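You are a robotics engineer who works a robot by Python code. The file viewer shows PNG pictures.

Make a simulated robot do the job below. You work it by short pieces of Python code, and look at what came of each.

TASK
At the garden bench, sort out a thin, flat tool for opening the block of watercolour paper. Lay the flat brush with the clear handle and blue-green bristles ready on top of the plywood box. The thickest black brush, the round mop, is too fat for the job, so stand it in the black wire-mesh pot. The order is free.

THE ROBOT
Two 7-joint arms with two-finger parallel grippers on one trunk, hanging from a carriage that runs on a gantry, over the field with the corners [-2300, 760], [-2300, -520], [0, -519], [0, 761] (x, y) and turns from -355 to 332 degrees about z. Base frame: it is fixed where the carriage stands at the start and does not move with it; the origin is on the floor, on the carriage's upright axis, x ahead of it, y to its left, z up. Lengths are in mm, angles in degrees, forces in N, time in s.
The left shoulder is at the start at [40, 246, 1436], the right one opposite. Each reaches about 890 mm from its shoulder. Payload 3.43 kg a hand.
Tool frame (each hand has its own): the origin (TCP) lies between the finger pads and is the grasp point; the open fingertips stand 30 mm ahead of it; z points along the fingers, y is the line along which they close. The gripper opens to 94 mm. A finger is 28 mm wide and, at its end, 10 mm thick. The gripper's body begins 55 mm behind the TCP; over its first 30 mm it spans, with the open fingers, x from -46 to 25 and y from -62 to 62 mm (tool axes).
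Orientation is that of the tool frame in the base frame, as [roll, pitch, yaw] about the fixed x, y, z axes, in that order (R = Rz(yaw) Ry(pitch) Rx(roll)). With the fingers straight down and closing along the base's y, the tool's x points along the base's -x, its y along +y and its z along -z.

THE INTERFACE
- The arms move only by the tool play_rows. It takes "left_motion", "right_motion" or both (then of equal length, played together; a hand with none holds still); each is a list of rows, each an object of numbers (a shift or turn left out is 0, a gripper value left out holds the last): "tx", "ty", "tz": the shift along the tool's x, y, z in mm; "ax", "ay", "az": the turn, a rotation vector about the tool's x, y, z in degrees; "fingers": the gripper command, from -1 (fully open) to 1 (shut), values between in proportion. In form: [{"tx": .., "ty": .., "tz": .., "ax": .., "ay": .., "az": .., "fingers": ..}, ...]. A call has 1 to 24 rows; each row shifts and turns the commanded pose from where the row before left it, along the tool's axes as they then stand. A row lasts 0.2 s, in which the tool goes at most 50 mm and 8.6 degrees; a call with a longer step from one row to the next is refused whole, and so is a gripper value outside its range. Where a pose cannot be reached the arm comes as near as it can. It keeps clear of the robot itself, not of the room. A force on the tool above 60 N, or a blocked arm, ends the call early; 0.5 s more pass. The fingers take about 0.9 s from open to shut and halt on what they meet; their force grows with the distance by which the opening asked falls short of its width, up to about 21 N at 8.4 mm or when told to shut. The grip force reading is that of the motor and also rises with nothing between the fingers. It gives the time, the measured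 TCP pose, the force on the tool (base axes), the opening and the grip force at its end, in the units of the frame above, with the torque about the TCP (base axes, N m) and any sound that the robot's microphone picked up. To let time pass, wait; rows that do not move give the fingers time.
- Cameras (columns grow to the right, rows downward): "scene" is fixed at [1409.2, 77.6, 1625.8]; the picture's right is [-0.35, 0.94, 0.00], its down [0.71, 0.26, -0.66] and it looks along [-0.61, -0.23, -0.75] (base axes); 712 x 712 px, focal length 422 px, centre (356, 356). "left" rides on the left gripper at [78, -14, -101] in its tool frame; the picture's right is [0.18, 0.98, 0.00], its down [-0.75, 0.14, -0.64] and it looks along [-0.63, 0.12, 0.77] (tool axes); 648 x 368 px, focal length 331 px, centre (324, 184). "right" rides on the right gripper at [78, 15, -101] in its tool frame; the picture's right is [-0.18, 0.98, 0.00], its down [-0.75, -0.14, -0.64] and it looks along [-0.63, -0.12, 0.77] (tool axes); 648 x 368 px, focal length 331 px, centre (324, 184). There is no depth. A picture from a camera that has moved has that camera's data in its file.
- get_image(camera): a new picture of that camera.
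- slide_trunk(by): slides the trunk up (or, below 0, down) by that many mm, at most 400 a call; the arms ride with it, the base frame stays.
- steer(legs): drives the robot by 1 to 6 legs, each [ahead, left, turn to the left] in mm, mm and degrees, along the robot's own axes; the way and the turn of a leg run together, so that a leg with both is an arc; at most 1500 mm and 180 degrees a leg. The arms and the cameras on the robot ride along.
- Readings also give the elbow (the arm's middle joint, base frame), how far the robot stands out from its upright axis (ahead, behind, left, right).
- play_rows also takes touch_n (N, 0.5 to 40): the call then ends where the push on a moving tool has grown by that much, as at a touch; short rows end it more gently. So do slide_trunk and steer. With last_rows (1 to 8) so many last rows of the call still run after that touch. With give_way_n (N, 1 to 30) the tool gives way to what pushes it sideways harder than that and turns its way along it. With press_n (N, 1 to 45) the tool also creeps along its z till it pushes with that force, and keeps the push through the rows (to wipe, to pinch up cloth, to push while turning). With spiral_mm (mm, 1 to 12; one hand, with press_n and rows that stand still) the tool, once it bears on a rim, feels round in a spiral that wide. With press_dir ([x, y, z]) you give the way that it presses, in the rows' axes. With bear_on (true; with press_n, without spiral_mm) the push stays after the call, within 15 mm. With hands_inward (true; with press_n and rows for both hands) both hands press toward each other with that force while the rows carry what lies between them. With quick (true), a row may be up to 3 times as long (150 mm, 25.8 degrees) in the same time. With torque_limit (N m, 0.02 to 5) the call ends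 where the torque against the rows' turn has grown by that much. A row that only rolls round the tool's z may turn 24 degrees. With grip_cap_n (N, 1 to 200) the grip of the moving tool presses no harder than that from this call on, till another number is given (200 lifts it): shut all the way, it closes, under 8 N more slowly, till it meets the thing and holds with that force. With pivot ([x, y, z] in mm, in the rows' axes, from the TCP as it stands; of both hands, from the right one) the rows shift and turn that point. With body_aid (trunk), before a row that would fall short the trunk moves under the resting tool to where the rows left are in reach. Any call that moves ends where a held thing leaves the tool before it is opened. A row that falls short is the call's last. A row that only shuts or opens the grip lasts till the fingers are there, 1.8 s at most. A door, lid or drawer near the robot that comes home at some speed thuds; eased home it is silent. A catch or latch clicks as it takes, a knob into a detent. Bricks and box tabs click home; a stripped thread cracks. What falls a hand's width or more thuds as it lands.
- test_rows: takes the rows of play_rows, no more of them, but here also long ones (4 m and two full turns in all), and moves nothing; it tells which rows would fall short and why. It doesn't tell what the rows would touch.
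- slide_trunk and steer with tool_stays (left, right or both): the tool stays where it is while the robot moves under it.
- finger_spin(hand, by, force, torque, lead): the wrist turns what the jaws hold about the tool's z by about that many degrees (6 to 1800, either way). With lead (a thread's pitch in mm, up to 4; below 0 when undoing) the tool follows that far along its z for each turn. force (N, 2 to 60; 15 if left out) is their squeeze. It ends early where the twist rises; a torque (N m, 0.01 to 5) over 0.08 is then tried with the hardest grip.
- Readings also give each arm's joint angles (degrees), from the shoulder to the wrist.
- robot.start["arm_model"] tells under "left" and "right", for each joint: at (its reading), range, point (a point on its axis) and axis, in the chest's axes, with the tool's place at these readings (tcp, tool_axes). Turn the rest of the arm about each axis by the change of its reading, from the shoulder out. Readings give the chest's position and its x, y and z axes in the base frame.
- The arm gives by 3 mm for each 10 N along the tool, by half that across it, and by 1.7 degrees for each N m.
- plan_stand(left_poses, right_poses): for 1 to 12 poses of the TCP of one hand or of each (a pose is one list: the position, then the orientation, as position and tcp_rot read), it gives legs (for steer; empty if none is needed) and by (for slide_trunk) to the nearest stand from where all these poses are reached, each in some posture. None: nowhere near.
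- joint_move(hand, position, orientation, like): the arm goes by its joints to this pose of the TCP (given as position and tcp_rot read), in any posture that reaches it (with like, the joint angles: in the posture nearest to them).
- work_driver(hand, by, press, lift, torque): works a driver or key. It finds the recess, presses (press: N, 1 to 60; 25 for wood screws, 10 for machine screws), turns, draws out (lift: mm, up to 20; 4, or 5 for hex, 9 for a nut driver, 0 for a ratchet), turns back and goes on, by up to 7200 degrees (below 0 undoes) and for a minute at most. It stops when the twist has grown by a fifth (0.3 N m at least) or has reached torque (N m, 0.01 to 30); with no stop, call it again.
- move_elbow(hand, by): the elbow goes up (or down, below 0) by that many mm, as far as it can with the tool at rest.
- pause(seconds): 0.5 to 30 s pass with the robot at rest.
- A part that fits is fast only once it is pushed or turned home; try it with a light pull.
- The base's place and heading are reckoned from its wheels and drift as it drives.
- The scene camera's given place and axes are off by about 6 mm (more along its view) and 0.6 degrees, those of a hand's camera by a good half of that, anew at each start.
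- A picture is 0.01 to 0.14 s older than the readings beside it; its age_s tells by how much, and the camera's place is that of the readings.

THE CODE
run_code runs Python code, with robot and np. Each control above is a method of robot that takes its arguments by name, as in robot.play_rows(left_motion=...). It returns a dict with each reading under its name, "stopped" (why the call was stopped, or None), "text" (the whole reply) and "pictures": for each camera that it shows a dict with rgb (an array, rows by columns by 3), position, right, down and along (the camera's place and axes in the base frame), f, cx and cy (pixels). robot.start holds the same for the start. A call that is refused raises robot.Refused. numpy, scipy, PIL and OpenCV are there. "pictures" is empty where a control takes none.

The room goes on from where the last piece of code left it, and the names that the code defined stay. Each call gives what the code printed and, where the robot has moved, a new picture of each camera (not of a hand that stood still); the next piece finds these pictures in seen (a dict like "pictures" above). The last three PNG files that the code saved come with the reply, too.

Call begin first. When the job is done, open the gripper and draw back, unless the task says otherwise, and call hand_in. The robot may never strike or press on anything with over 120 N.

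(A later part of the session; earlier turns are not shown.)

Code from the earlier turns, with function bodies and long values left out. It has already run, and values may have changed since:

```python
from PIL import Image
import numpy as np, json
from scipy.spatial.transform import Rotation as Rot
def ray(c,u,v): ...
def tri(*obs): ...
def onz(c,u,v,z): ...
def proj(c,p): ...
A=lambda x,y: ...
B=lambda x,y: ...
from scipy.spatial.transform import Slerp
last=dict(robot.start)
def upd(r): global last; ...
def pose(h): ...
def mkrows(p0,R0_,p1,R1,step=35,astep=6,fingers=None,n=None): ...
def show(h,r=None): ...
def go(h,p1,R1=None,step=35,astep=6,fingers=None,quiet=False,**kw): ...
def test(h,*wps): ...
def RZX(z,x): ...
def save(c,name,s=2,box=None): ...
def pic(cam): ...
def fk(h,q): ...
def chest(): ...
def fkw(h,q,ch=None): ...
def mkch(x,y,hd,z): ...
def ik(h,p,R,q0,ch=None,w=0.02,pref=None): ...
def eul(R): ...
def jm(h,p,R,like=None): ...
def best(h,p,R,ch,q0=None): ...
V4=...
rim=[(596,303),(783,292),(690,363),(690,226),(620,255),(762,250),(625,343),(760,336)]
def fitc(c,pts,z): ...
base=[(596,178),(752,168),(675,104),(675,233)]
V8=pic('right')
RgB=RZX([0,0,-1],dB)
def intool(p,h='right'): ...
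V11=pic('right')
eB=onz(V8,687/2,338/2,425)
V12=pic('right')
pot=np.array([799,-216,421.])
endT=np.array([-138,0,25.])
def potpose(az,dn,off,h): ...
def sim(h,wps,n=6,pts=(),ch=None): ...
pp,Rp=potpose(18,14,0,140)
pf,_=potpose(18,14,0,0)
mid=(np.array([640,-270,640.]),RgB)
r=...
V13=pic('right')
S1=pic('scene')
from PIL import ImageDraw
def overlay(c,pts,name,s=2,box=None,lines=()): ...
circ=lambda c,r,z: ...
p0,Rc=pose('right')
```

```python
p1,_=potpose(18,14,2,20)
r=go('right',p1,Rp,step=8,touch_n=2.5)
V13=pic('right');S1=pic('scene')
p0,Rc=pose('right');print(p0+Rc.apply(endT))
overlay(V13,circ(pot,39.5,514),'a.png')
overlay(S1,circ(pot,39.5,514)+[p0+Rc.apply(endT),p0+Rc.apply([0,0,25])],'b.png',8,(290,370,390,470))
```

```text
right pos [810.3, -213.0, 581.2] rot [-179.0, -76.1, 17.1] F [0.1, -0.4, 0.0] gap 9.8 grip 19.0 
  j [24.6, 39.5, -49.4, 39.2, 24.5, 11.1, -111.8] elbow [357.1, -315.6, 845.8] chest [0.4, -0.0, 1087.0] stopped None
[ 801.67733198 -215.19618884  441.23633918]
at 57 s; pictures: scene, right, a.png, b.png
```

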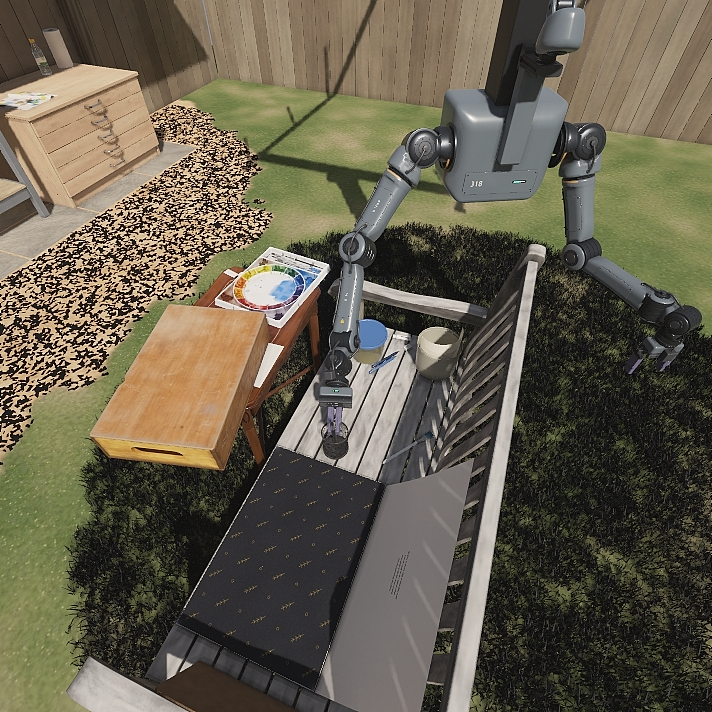

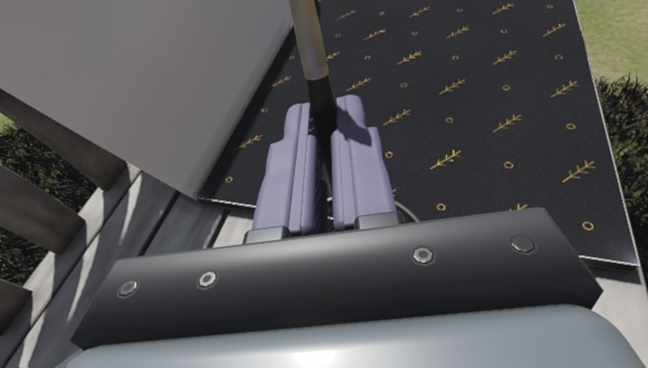

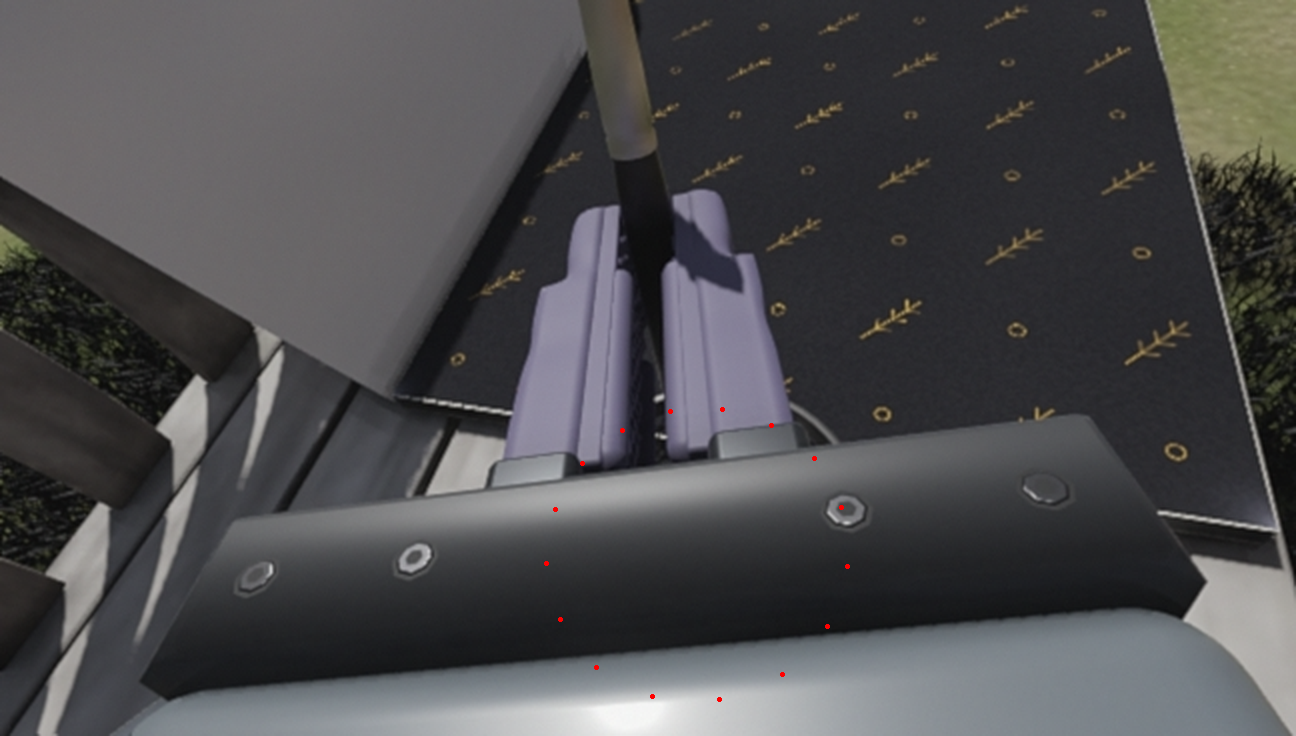

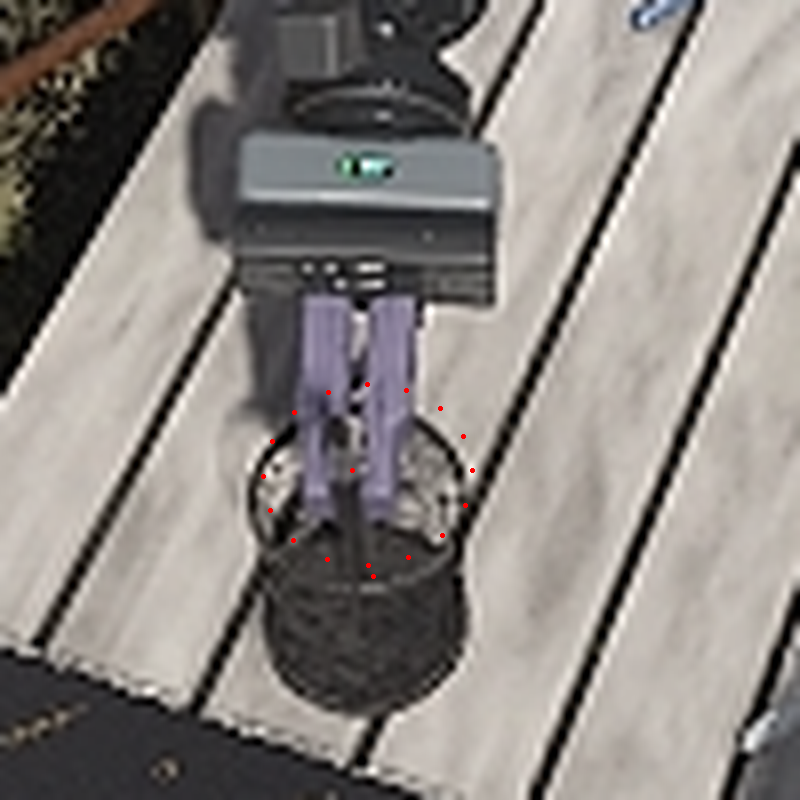

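```python
print(onz(V13,660/2,397/2,514),onz(V13,795/2,407/2,514),onz(V13,835/2,440/2,514))
p1,_=potpose(18,14,8,15);p1[1]-=2
r=go('right',p1,Rp,step=3,touch_n=2)
p0,Rc=pose('right')
r=go('right',p0+[0,0,-22],Rp,step=1.5,touch_n=2)
V13=pic('right');S1=pic('scene')
p0,Rc=pose('right');print(p0+Rc.apply(endT))
overlay(V13,circ(pot,39.5,514),'a.png')
overlay(S1,circ(pot,39.5,514)+[p0+Rc.apply(endT),p0+Rc.apply([0,0,25])],'b.png',8,(290,370,390,470))
```

```text
[ 840.1 -196.4  514. ] [ 842.7 -236.6  514. ] [ 833.7 -248.8  514. ]
right pos [815.8, -214.5, 574.3] rot [179.0, -76.2, 19.2] F [0.2, -0.4, -0.3] gap 9.8 grip 19.4 
  j [26.6, 36.9, -49.5, 33.6, 24.2, 13.8, -112.4] elbow [357.8, -295.9, 841.1] chest [0.5, -0.0, 1087.0] stopped None
STOP stopped in row 7 (right hand): the force on the tool changed by as much as was asked; the commanded pose now lies on the row's line, as far along as the tool got
right pos [815.3, -213.1, 567.2] rot [178.8, -76.1, 19.3] F [0.3, 0.4, -0.1] gap 9.8 grip 19.4 
  j [27.9, 34.6, -49.2, 29.0, 24.2, 16.4, -112.7] elbow [366.6, -285.6, 839.7] chest [0.5, -0.0, 1086.9] stopped stopped in row 7 (right hand): the force on the tool changed by as much as was asked; the commanded pose now lies on the row's line, as far along as the tool got
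[ 807.08371071 -216.53203973  427.23674163]
at 60 s; pictures: scene, right, a.png, b.png
```

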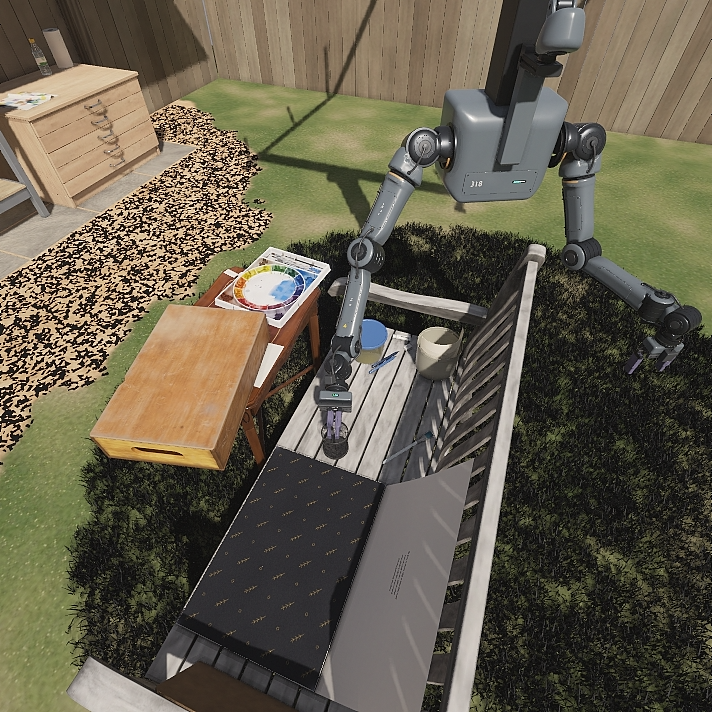

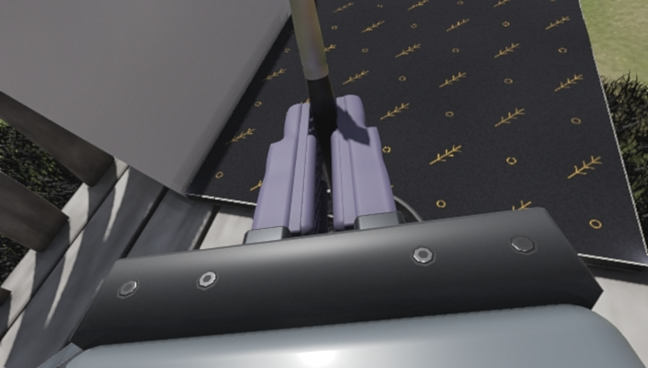

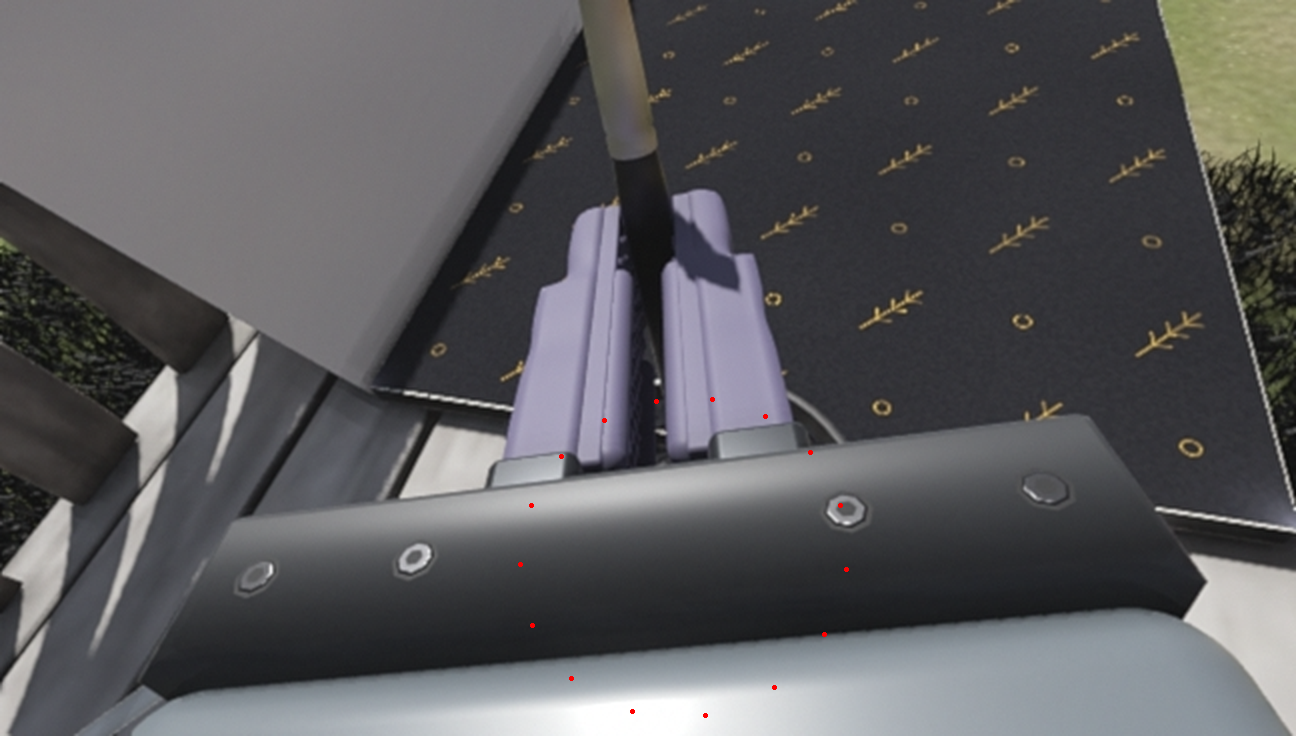

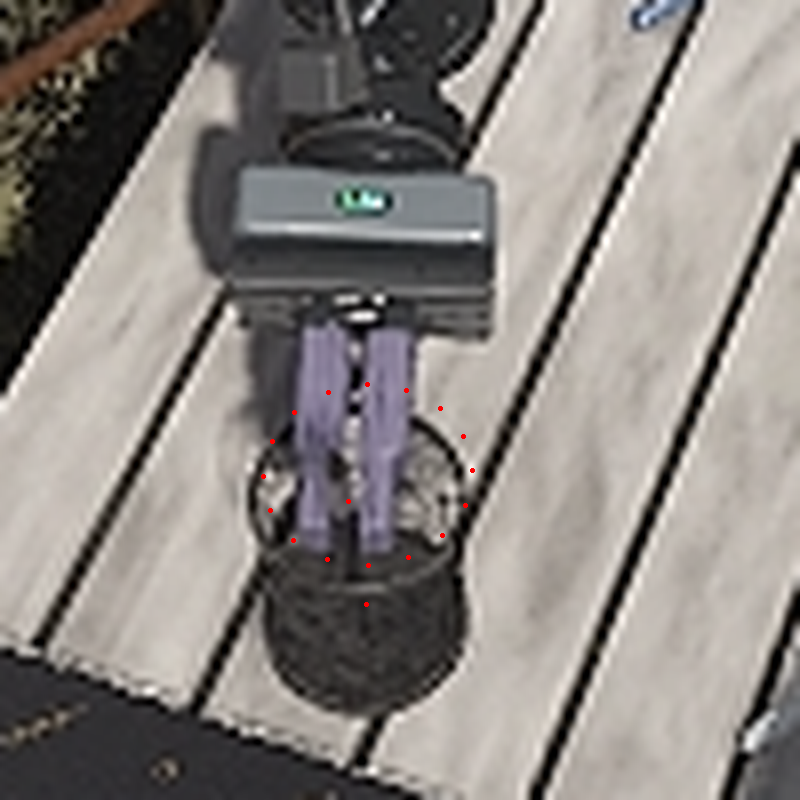

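```python
r=upd(robot.play_rows(right_motion=[{'fingers':0.78},{'fingers':0.72},{'fingers':0.66},{'fingers':0.6},{'fingers':0.5},{'fingers':0.4},{},{},{}]));show('right')
print([l for l in r['text'].split('\n') if 'sound' in l or 'heard' in l])
V13=pic('right');S1=pic('scene');save(V13,'a.png');save(S1,'b.png',8,(290,370,390,470))
```

```text
right pos [816.4, -212.5, 567.1] rot [178.7, -76.1, 18.8] F [-0.1, -0.5, 0.3] gap 28.2 grip 0.0 
  j [27.7, 34.7, -49.1, 29.6, 24.5, 15.5, -112.7] elbow [361.0, -286.8, 834.9] chest [0.4, -0.0, 1087.0] stopped None
[]
at 63 s; pictures: scene, right, a.png, b.png
```

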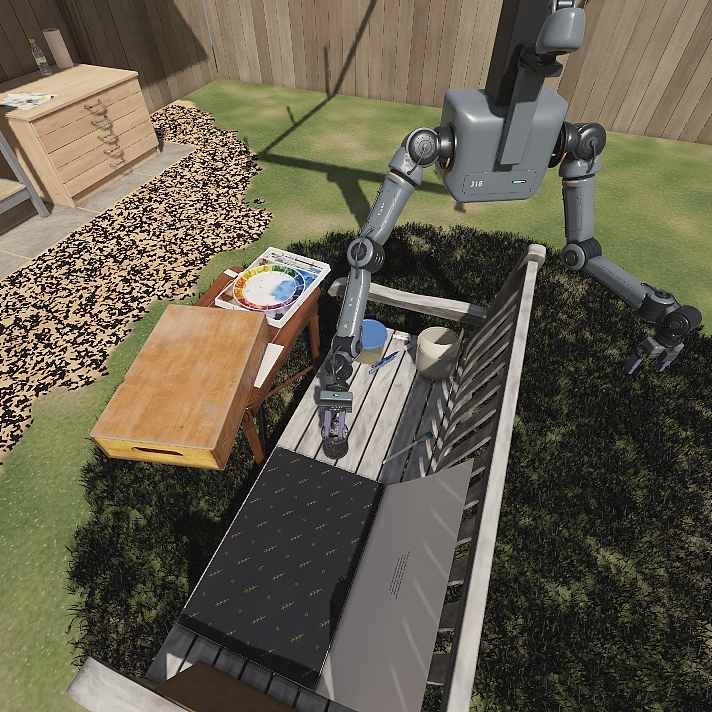

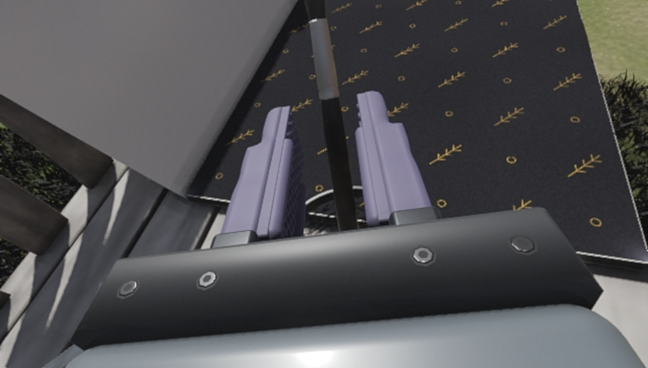

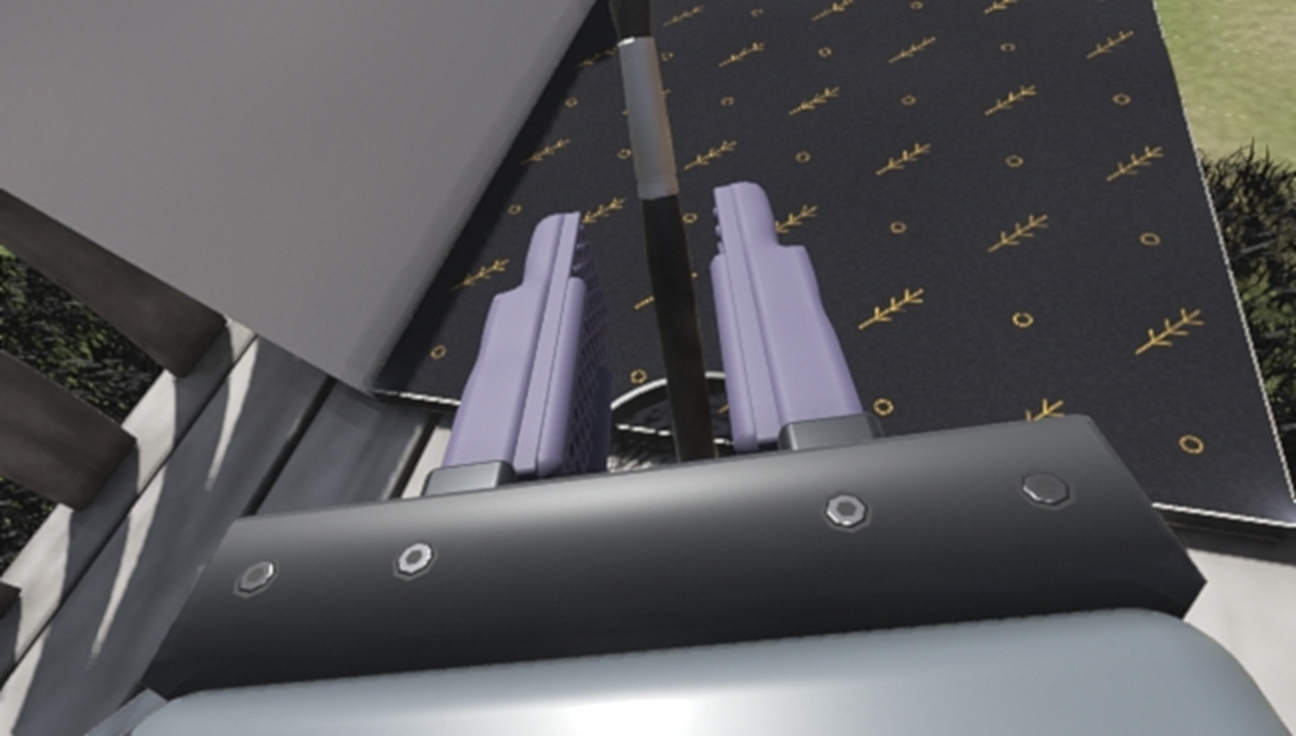

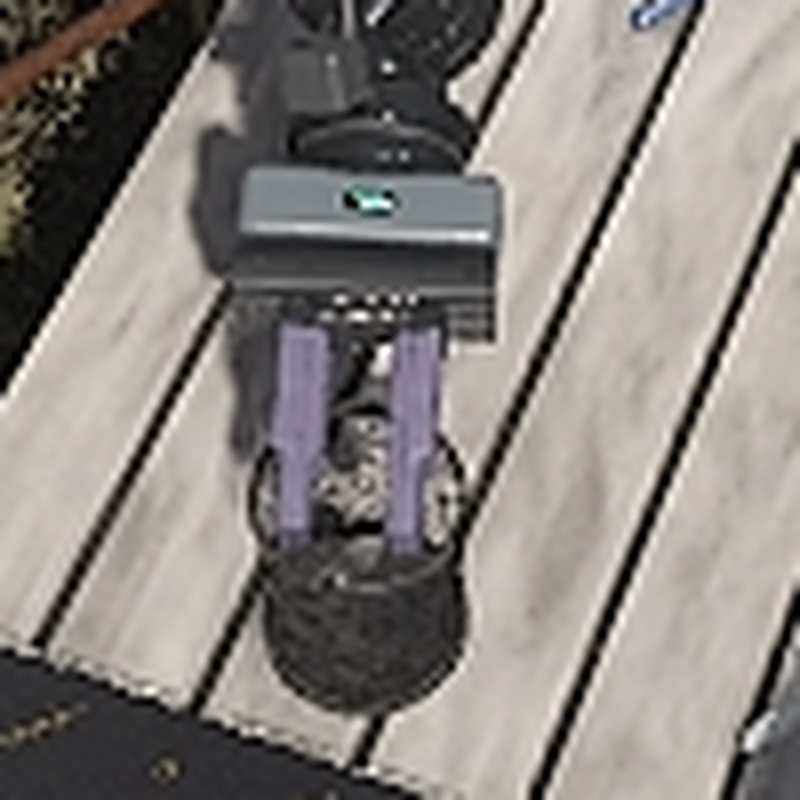

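```python
p0,Rc=pose('right')
r=go('right',p0+Rc.apply([10,0,-70]),Rc,step=10,quiet=True)
r=go('right',p0+Rc.apply([10,0,-70])+[-30,0,60],RZX([np.cos(.3)*.75,np.sin(.3)*.75,-.66],[np.cos(.3),np.sin(.3),0.3]),step=15,astep=4,fingers=0.1)
V14=pic('right');S1=pic('scene');save(V14,'a.png');save(S1,'b.png',6,(290,370,450,480))
```

```text
right pos [724.5, -235.1, 654.5] rot [-179.9, -48.7, 17.2] F [-0.4, 0.5, -0.3] gap 42.0 grip 0.0 
  j [14.5, 71.6, -44.5, 89.0, -8.8, -21.3, -94.6] elbow [338.1, -456.1, 969.5] chest [0.4, -0.0, 1086.9] stopped None
at 67 s; pictures: scene, right, a.png, b.png
```

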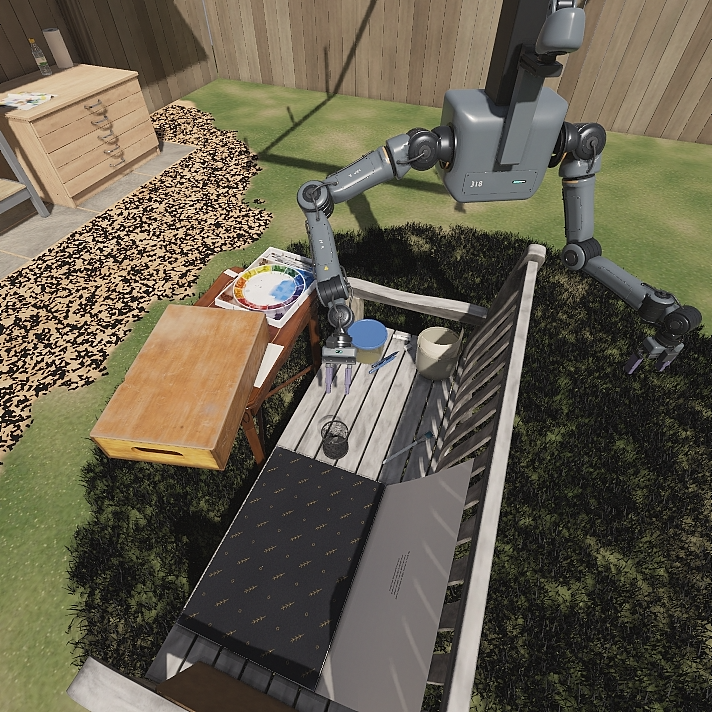

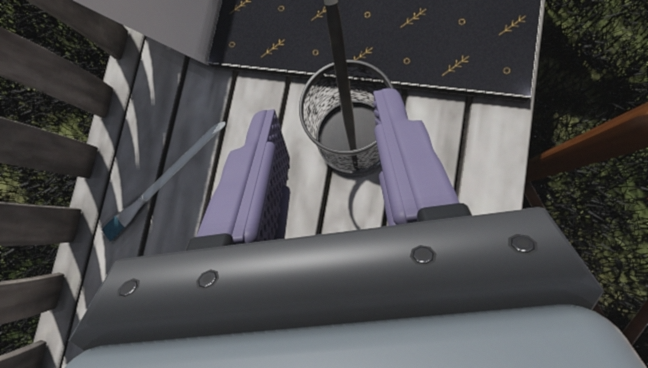

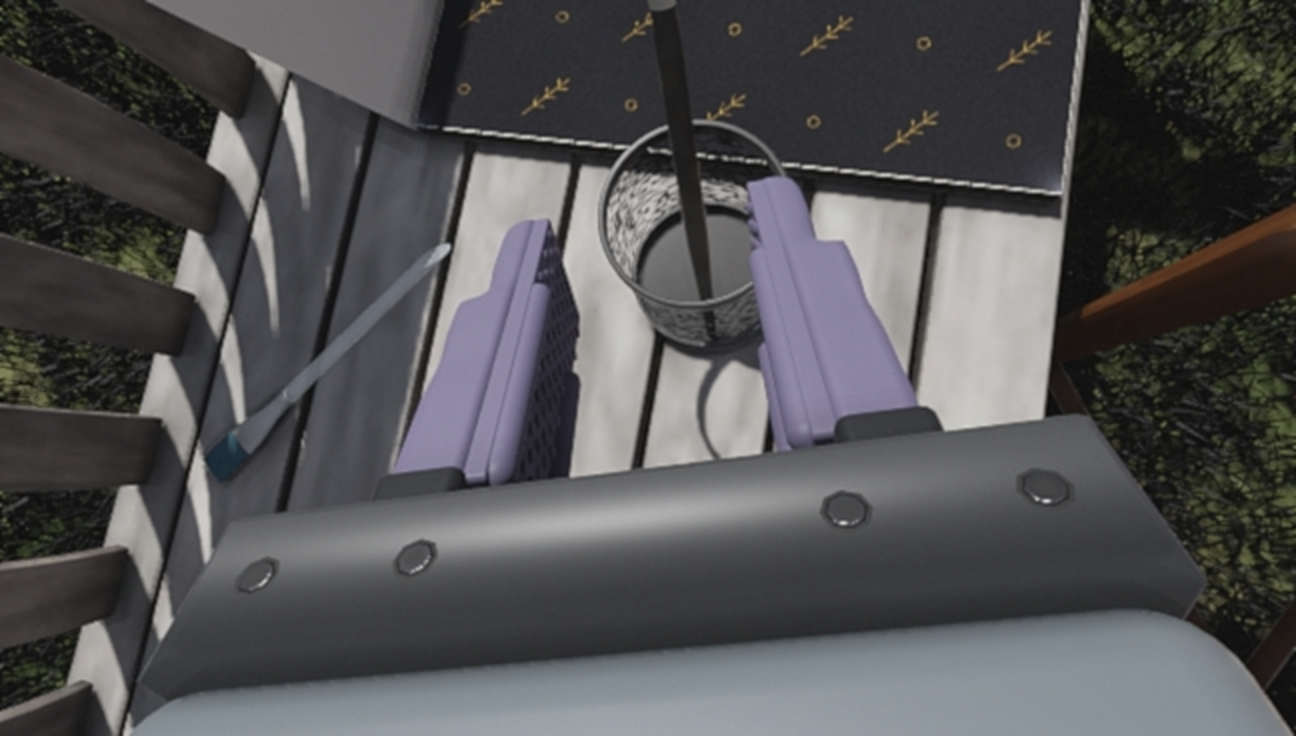

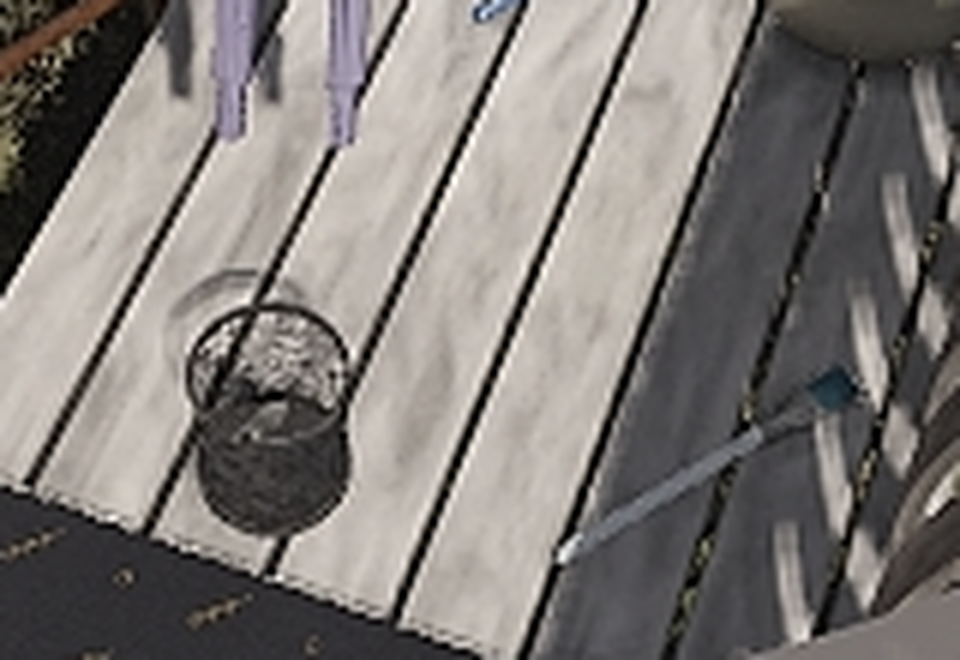

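```python
endC=onz(V14,449/2,245/2,424);tipC=onz(V14,212/2,470/2,424);ferC=onz(V14,290/2,395/2,424)
print(endC,ferC,tipC,np.linalg.norm(tipC-endC),np.linalg.norm(ferC-endC))
print(onz(V4,988/2,110/2,424))
print([onz(V14,u/2,v/2,420).tolist() for u,v in [(252,85),(224,205),(192,322),(162,450)]])
dC=(tipC-endC)/np.linalg.norm(tipC-endC);gC=endC+dC*95+[0,0,26]
RgC=RZX([0,0,-1],-dC)
for st in [(0,0,45,1050),(0,0,50,1060),(0,30,45,1050),(0,0,55,1070)]:
    ch=mkch(*st);print(st,best('right',gC,RgC,ch),best('right',gC+[0,0,120],RgC,ch))
Rb=RZX([0,0,-1],[0.25,-0.97,0])
for st in [(0,-250,45,1250),(0,-300,40,1250),(0,-350,30,1250),(0,-350,30,1300),(0,-400,25,1300)]:
    ch=mkch(*st);print(st,best('right',np.array([750,-650,745.]),Rb,ch),'left hand',(ch[0]+ch[1]@np.array([515,449,-494])).round())
```

```text
[801.6 -67.4 424. ] [698.7  10.3 424. ] [647.3  48.2 424. ] 192.80002593360825 128.9406840372735
[791.2 -63.7 424. ]
[[890.4, 93.0, 420.0], [808.5, 90.2, 420.0], [731.8, 90.8, 420.0], [652.1, 88.1, 420.0]]
(0, 0, 45, 1050) ([28.2, 15.6, 26.5, 40.6, -0.2, -72.4, -128.4], 0.0, 0.0, [402.0, -95.0, 779.0]) ([23.0, 13.0, 27.8, 68.7, 0.0, -95.0, -128.7], 0.0, 0.0, [375.0, -101.0, 760.0])
(0, 0, 50, 1060) ([23.3, 16.7, 33.6, 44.3, -0.2, -72.8, -130.0], 0.0, 0.0, [398.0, -86.0, 777.0]) ([18.8, 13.7, 34.8, 71.7, 0.1, -94.8, -130.3], 0.0, 0.0, [372.0, -92.0, 761.0])
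(0, 30, 45, 1050) ([25.6, 16.0, 29.9, 43.7, -0.2, -73.6, -131.6], 0.0, 0.0, [394.0, -77.0, 772.0]) ([21.2, 13.5, 31.1, 70.7, 0.1, -95.6, -131.8], 0.0, 0.0, [370.0, -82.0, 756.0])
(0, 0, 55, 1070) ([19.1, 17.6, 40.9, 46.8, -0.3, -72.5, -131.8], 0.0, 0.0, [397.0, -75.0, 778.0]) ([15.1, 14.1, 42.0, 73.9, 0.1, -94.4, -132.2], 0.0, 0.0, [370.0, -80.0, 764.0])
(0, -250, 45, 1250) ([17.4, 39.3, 63.6, 38.9, 0.1, -81.3, -129.4], 0.0, 0.0, [430.0, -502.0, 1021.0]) left hand [ 47. 432. 756.]
(0, -300, 40, 1250) ([22.7, 32.1, 51.8, 45.3, 0.0, -83.9, -122.9], 0.0, 0.0, [413.0, -537.0, 1005.0]) left hand [106. 375. 756.]
(0, -350, 30, 1250) ([34.3, 25.5, 32.2, 40.0, -0.1, -81.7, -114.6], 0.0, 0.0, [403.0, -587.0, 1018.0]) left hand [222. 296. 756.]
(0, -350, 30, 1300) ([45.8, 31.2, 26.7, 10.3, -0.0, -63.5, -114.6], 0.6, 0.2, [444.0, -595.0, 1123.0]) left hand [222. 296. 806.]
(0, -400, 25, 1300) ([49.9, 23.1, 18.2, 10.2, -0.0, -62.4, -108.5], 4.9, 1.5, [431.0, -627.0, 1124.0]) left hand [277. 225. 806.]
at 67 s; pictures: none, as the robot has not moved
```

```python
r=go('right',[700,-200,660],RZX([0,0,-1],[0.95,-0.3,0]),step=15,astep=5)
r=upd(robot.steer(legs=[[0,0,20]],tool_stays='right'));show('right');show('left');print(last['robot x, y, heading'])
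```

```text
right pos [700.3, -199.0, 660.9] rot [-179.8, 0.0, -17.5] F [0.8, -0.5, 0.4] gap 42.0 grip 0.0 
  j [54.6, 47.8, -50.3, 50.8, -83.7, -24.8, -52.2] elbow [443.1, -315.3, 961.8] chest [-0.9, -0.3, 1088.5] stopped None
right pos [698.8, -200.7, 660.2] rot [179.7, 0.1, -17.5] F [0.8, 0.3, -0.8] gap 42.0 grip 0.2 
  j [18.7, 84.0, -41.8, 78.5, -66.6, -1.2, -34.1] elbow [476.9, -336.0, 1040.7] chest [-1.0, -0.5, 1088.5] stopped None
left pos [23.5, 682.2, 593.3] rot [179.9, 0.0, -133.2] F [-0.5, 0.5, 0.9] gap 93.9 grip 0.0 
  j [20.1, 8.3, 20.9, 72.9, 3.4, -94.6, -25.9] elbow [-100.3, 343.1, 786.3] chest [-1.0, -0.5, 1088.5] stopped None
[1.6, 3.7, 47.0]
at 73 s; pictures: scene, right, left
```

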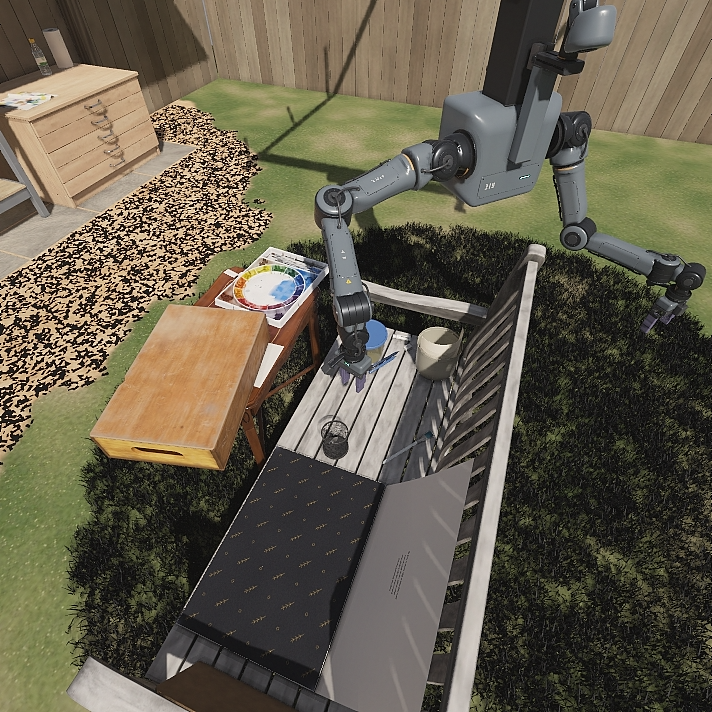

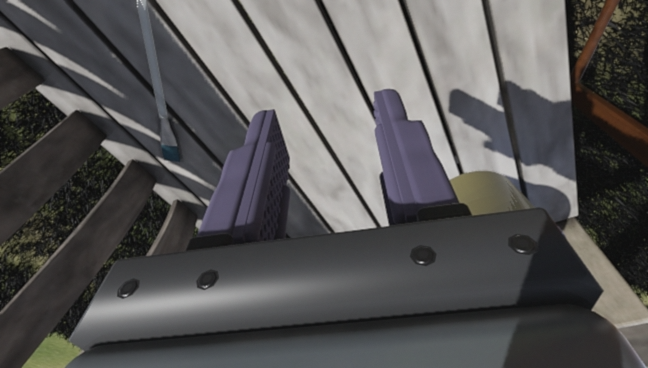

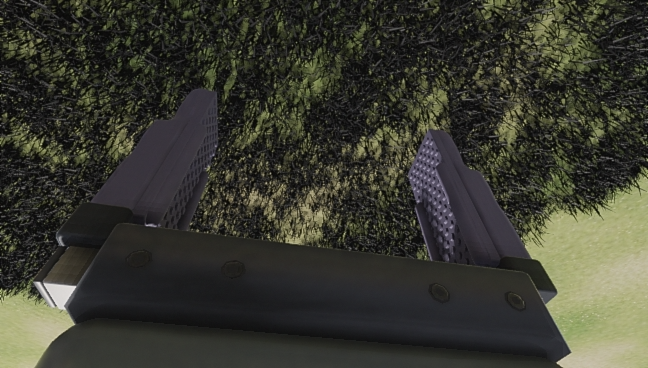

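```python
r=upd(robot.slide_trunk(by=340));show('right')
tp=np.array([725,-60,930.])
b=best('right',tp,RgC,chest());print(b)
r=jm('right',tp,RgC,b[0])
```

```text
right pos [699.4, -200.6, 999.4] rot [179.7, 0.1, -17.5] F [-0.8, 0.0, -0.2] gap 42.0 grip 0.1 
  j [19.2, 83.9, -42.5, 78.3, -66.3, -1.1, -34.2] elbow [479.8, -337.9, 1380.4] chest [0.0, 0.6, 1427.8] stopped None
([18.4, 14.0, 36.1, 70.7, 0.1, -93.7, -134.6], 0.0, 0.0, [366.0, -114.0, 1128.0])
right pos [724.7, -60.6, 929.4] rot [179.8, 0.0, -36.9] F [-0.2, -0.7, 0.1] gap 42.0 grip 0.0 
  j [18.6, 14.4, 38.1, 70.0, -11.3, -93.6, -125.2] elbow [367.4, -119.2, 1133.3] chest [-0.1, 0.6, 1427.6] stopped None
at 81 s; pictures: scene, right, left
```

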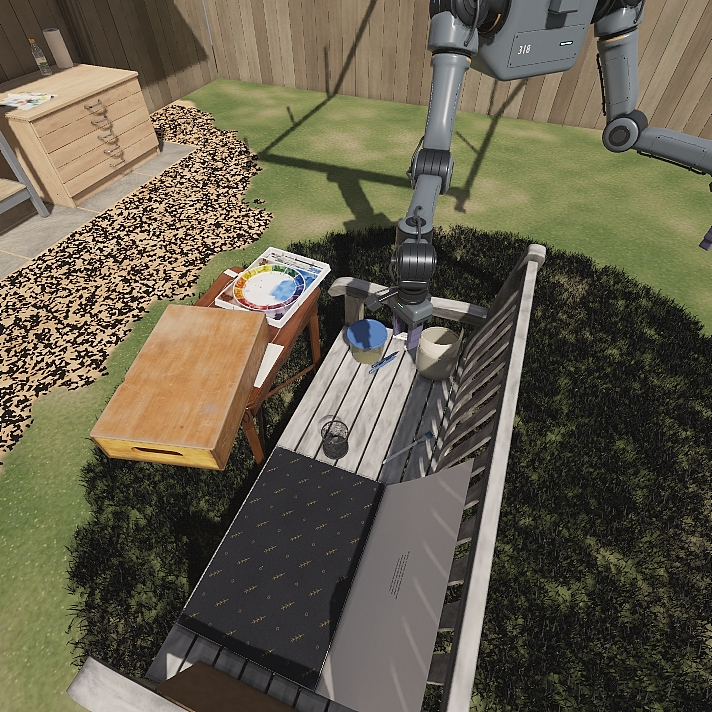

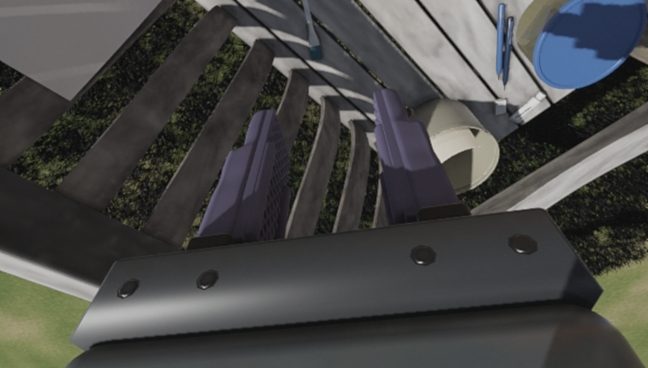

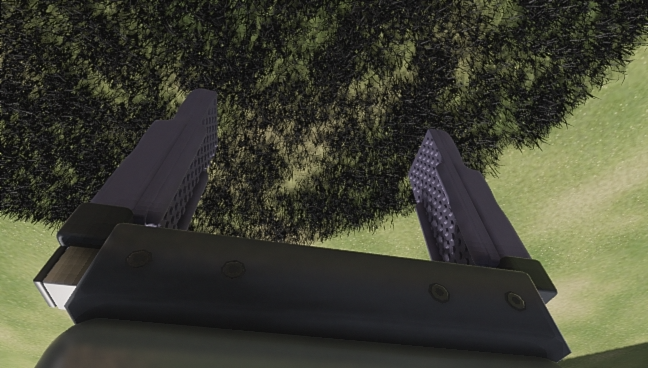

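```python
r=upd(robot.slide_trunk(by=-370));show('right')
if not r['stopped']:
    r=go('right',[gC[0]+8,gC[1]-6,545],RgC,step=10,fingers=0.25)
V15=pic('right');save(V15,'a.png');S1=pic('scene');save(S1,'b.png',5,(300,320,500,500))
```

```text
right pos [725.3, -60.4, 560.7] rot [179.7, -0.1, -36.9] F [0.3, -0.3, -0.6] gap 42.0 grip 0.1 
  j [18.6, 14.4, 37.9, 70.3, -10.4, -93.8, -126.0] elbow [369.1, -117.3, 758.2] chest [-0.3, -0.1, 1057.4] stopped None
right pos [733.6, -15.3, 544.4] rot [-179.6, 0.2, -36.9] F [0.4, -0.9, -0.2] gap 35.0 grip 0.1 
  j [22.3, 14.8, 32.6, 63.1, -8.9, -89.4, -122.6] elbow [382.4, -103.9, 767.0] chest [-0.2, 0.1, 1057.4] stopped None
at 88 s; pictures: scene, right, left, a.png, b.png
```

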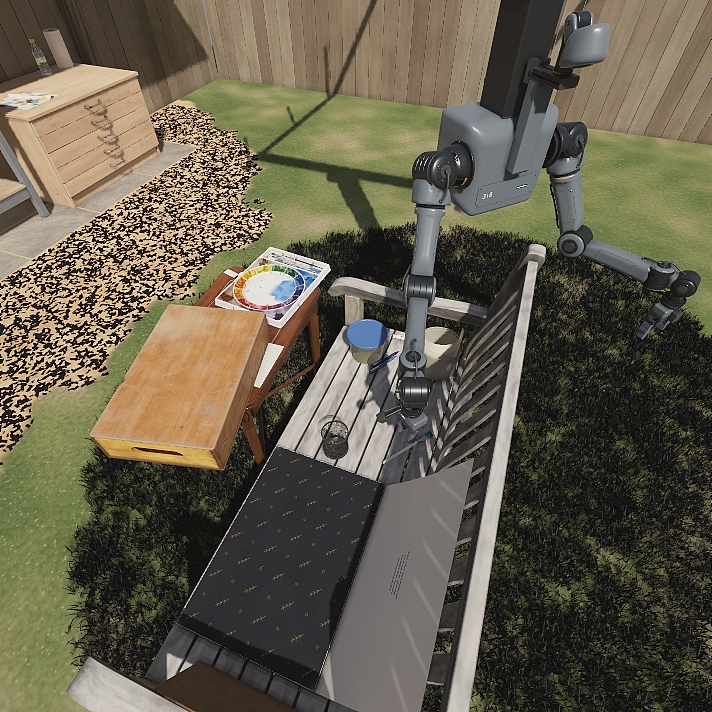

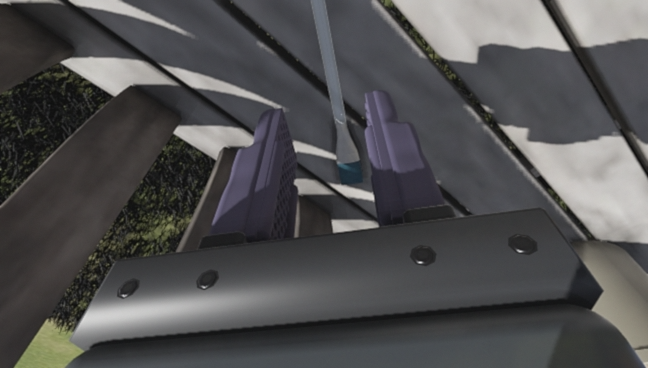

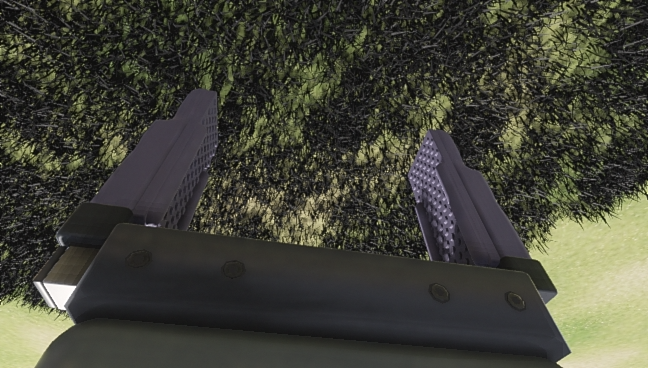

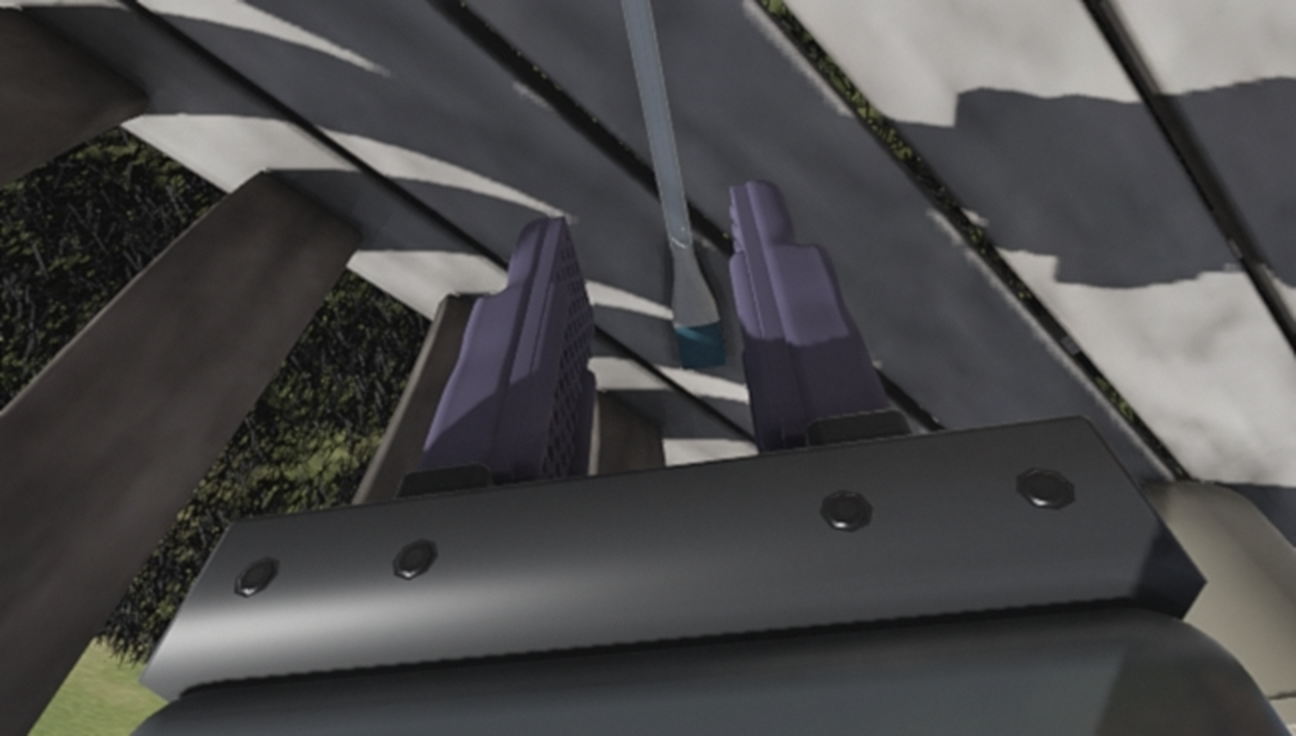

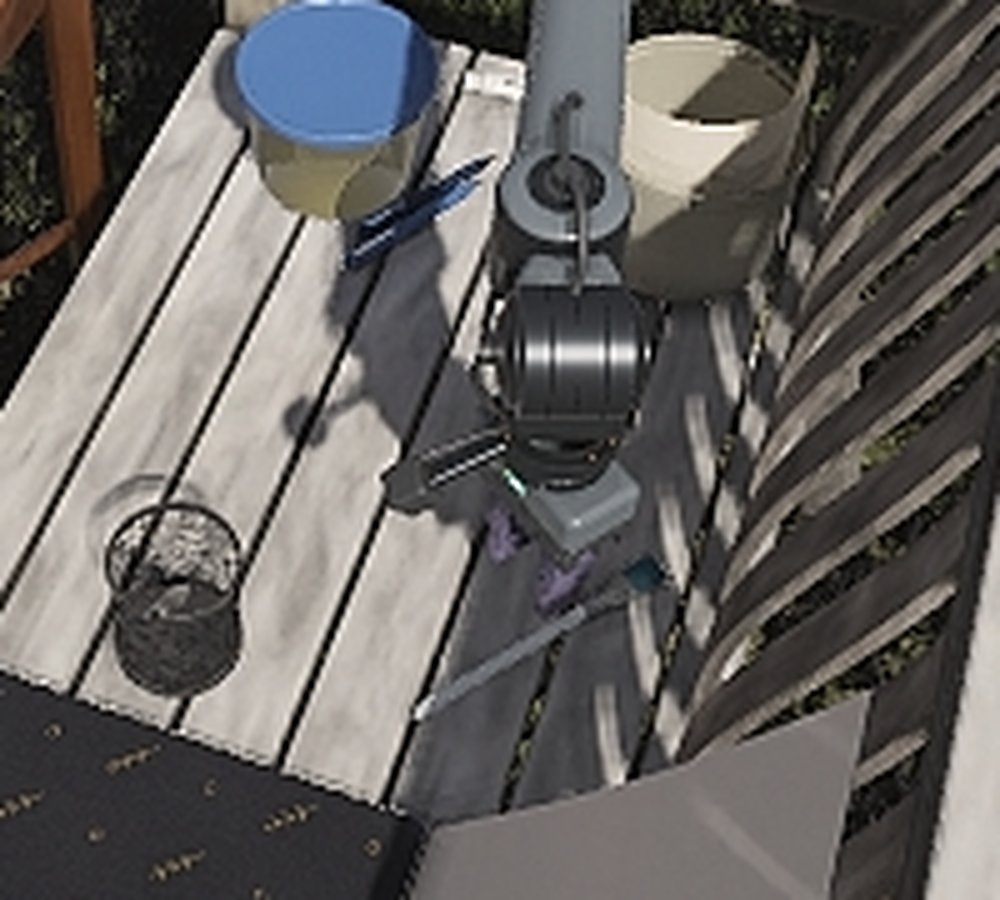

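```python
a=onz(V15,638/2,3/2,424);fer=onz(V15,680/2,240/2,424);tip=onz(V15,703/2,366/2,424)
print(a,fer,tip,intool(a),intool(fer),intool(tip),'width',np.linalg.norm(onz(V15,624/2,20/2,424)-onz(V15,655/2,15/2,424)))
print('slat',onz(V15,265/2,171/2,420),onz(V15,362/2,235/2,420),onz(V15,150/2,100/2,420))
dC=(tip-a)/np.linalg.norm(tip-a);g=fer-dC*32;print(g)
RgC=RZX([0,0,-1],-dC)
r=go('right',[g[0],g[1],530],RgC,step=10,quiet=True)
r=go('right',[g[0],g[1],470],RgC,step=8,touch_n=3)
V16=pic('right');save(V16,'a.png');S1=pic('scene');save(S1,'b.png',5,(300,320,500,500))
```

```text
[759.  -38.5 424. ] [694.   10.2 424. ] [643.3  47.9 424. ] [ 34.7   4.1 120.3] [-46.6   4.2 120.5] [-109.7    4.5  120.8] width 9.526804291051642
slat [821.1  92.6 420. ] [783.4  92.8 420. ] [859.5  94.1 420. ]
[719.63983386  -8.94677308 424.        ]
right pos [718.3, -8.7, 468.6] rot [179.9, -0.1, -37.1] F [-0.5, 0.6, 0.4] gap 35.0 grip 0.1 
  j [23.0, 15.9, 28.6, 49.2, -8.1, -76.9, -120.4] elbow [390.2, -101.4, 772.2] chest [-0.3, 0.0, 1057.4] stopped None
at 92 s; pictures: scene, right, a.png, b.png
```

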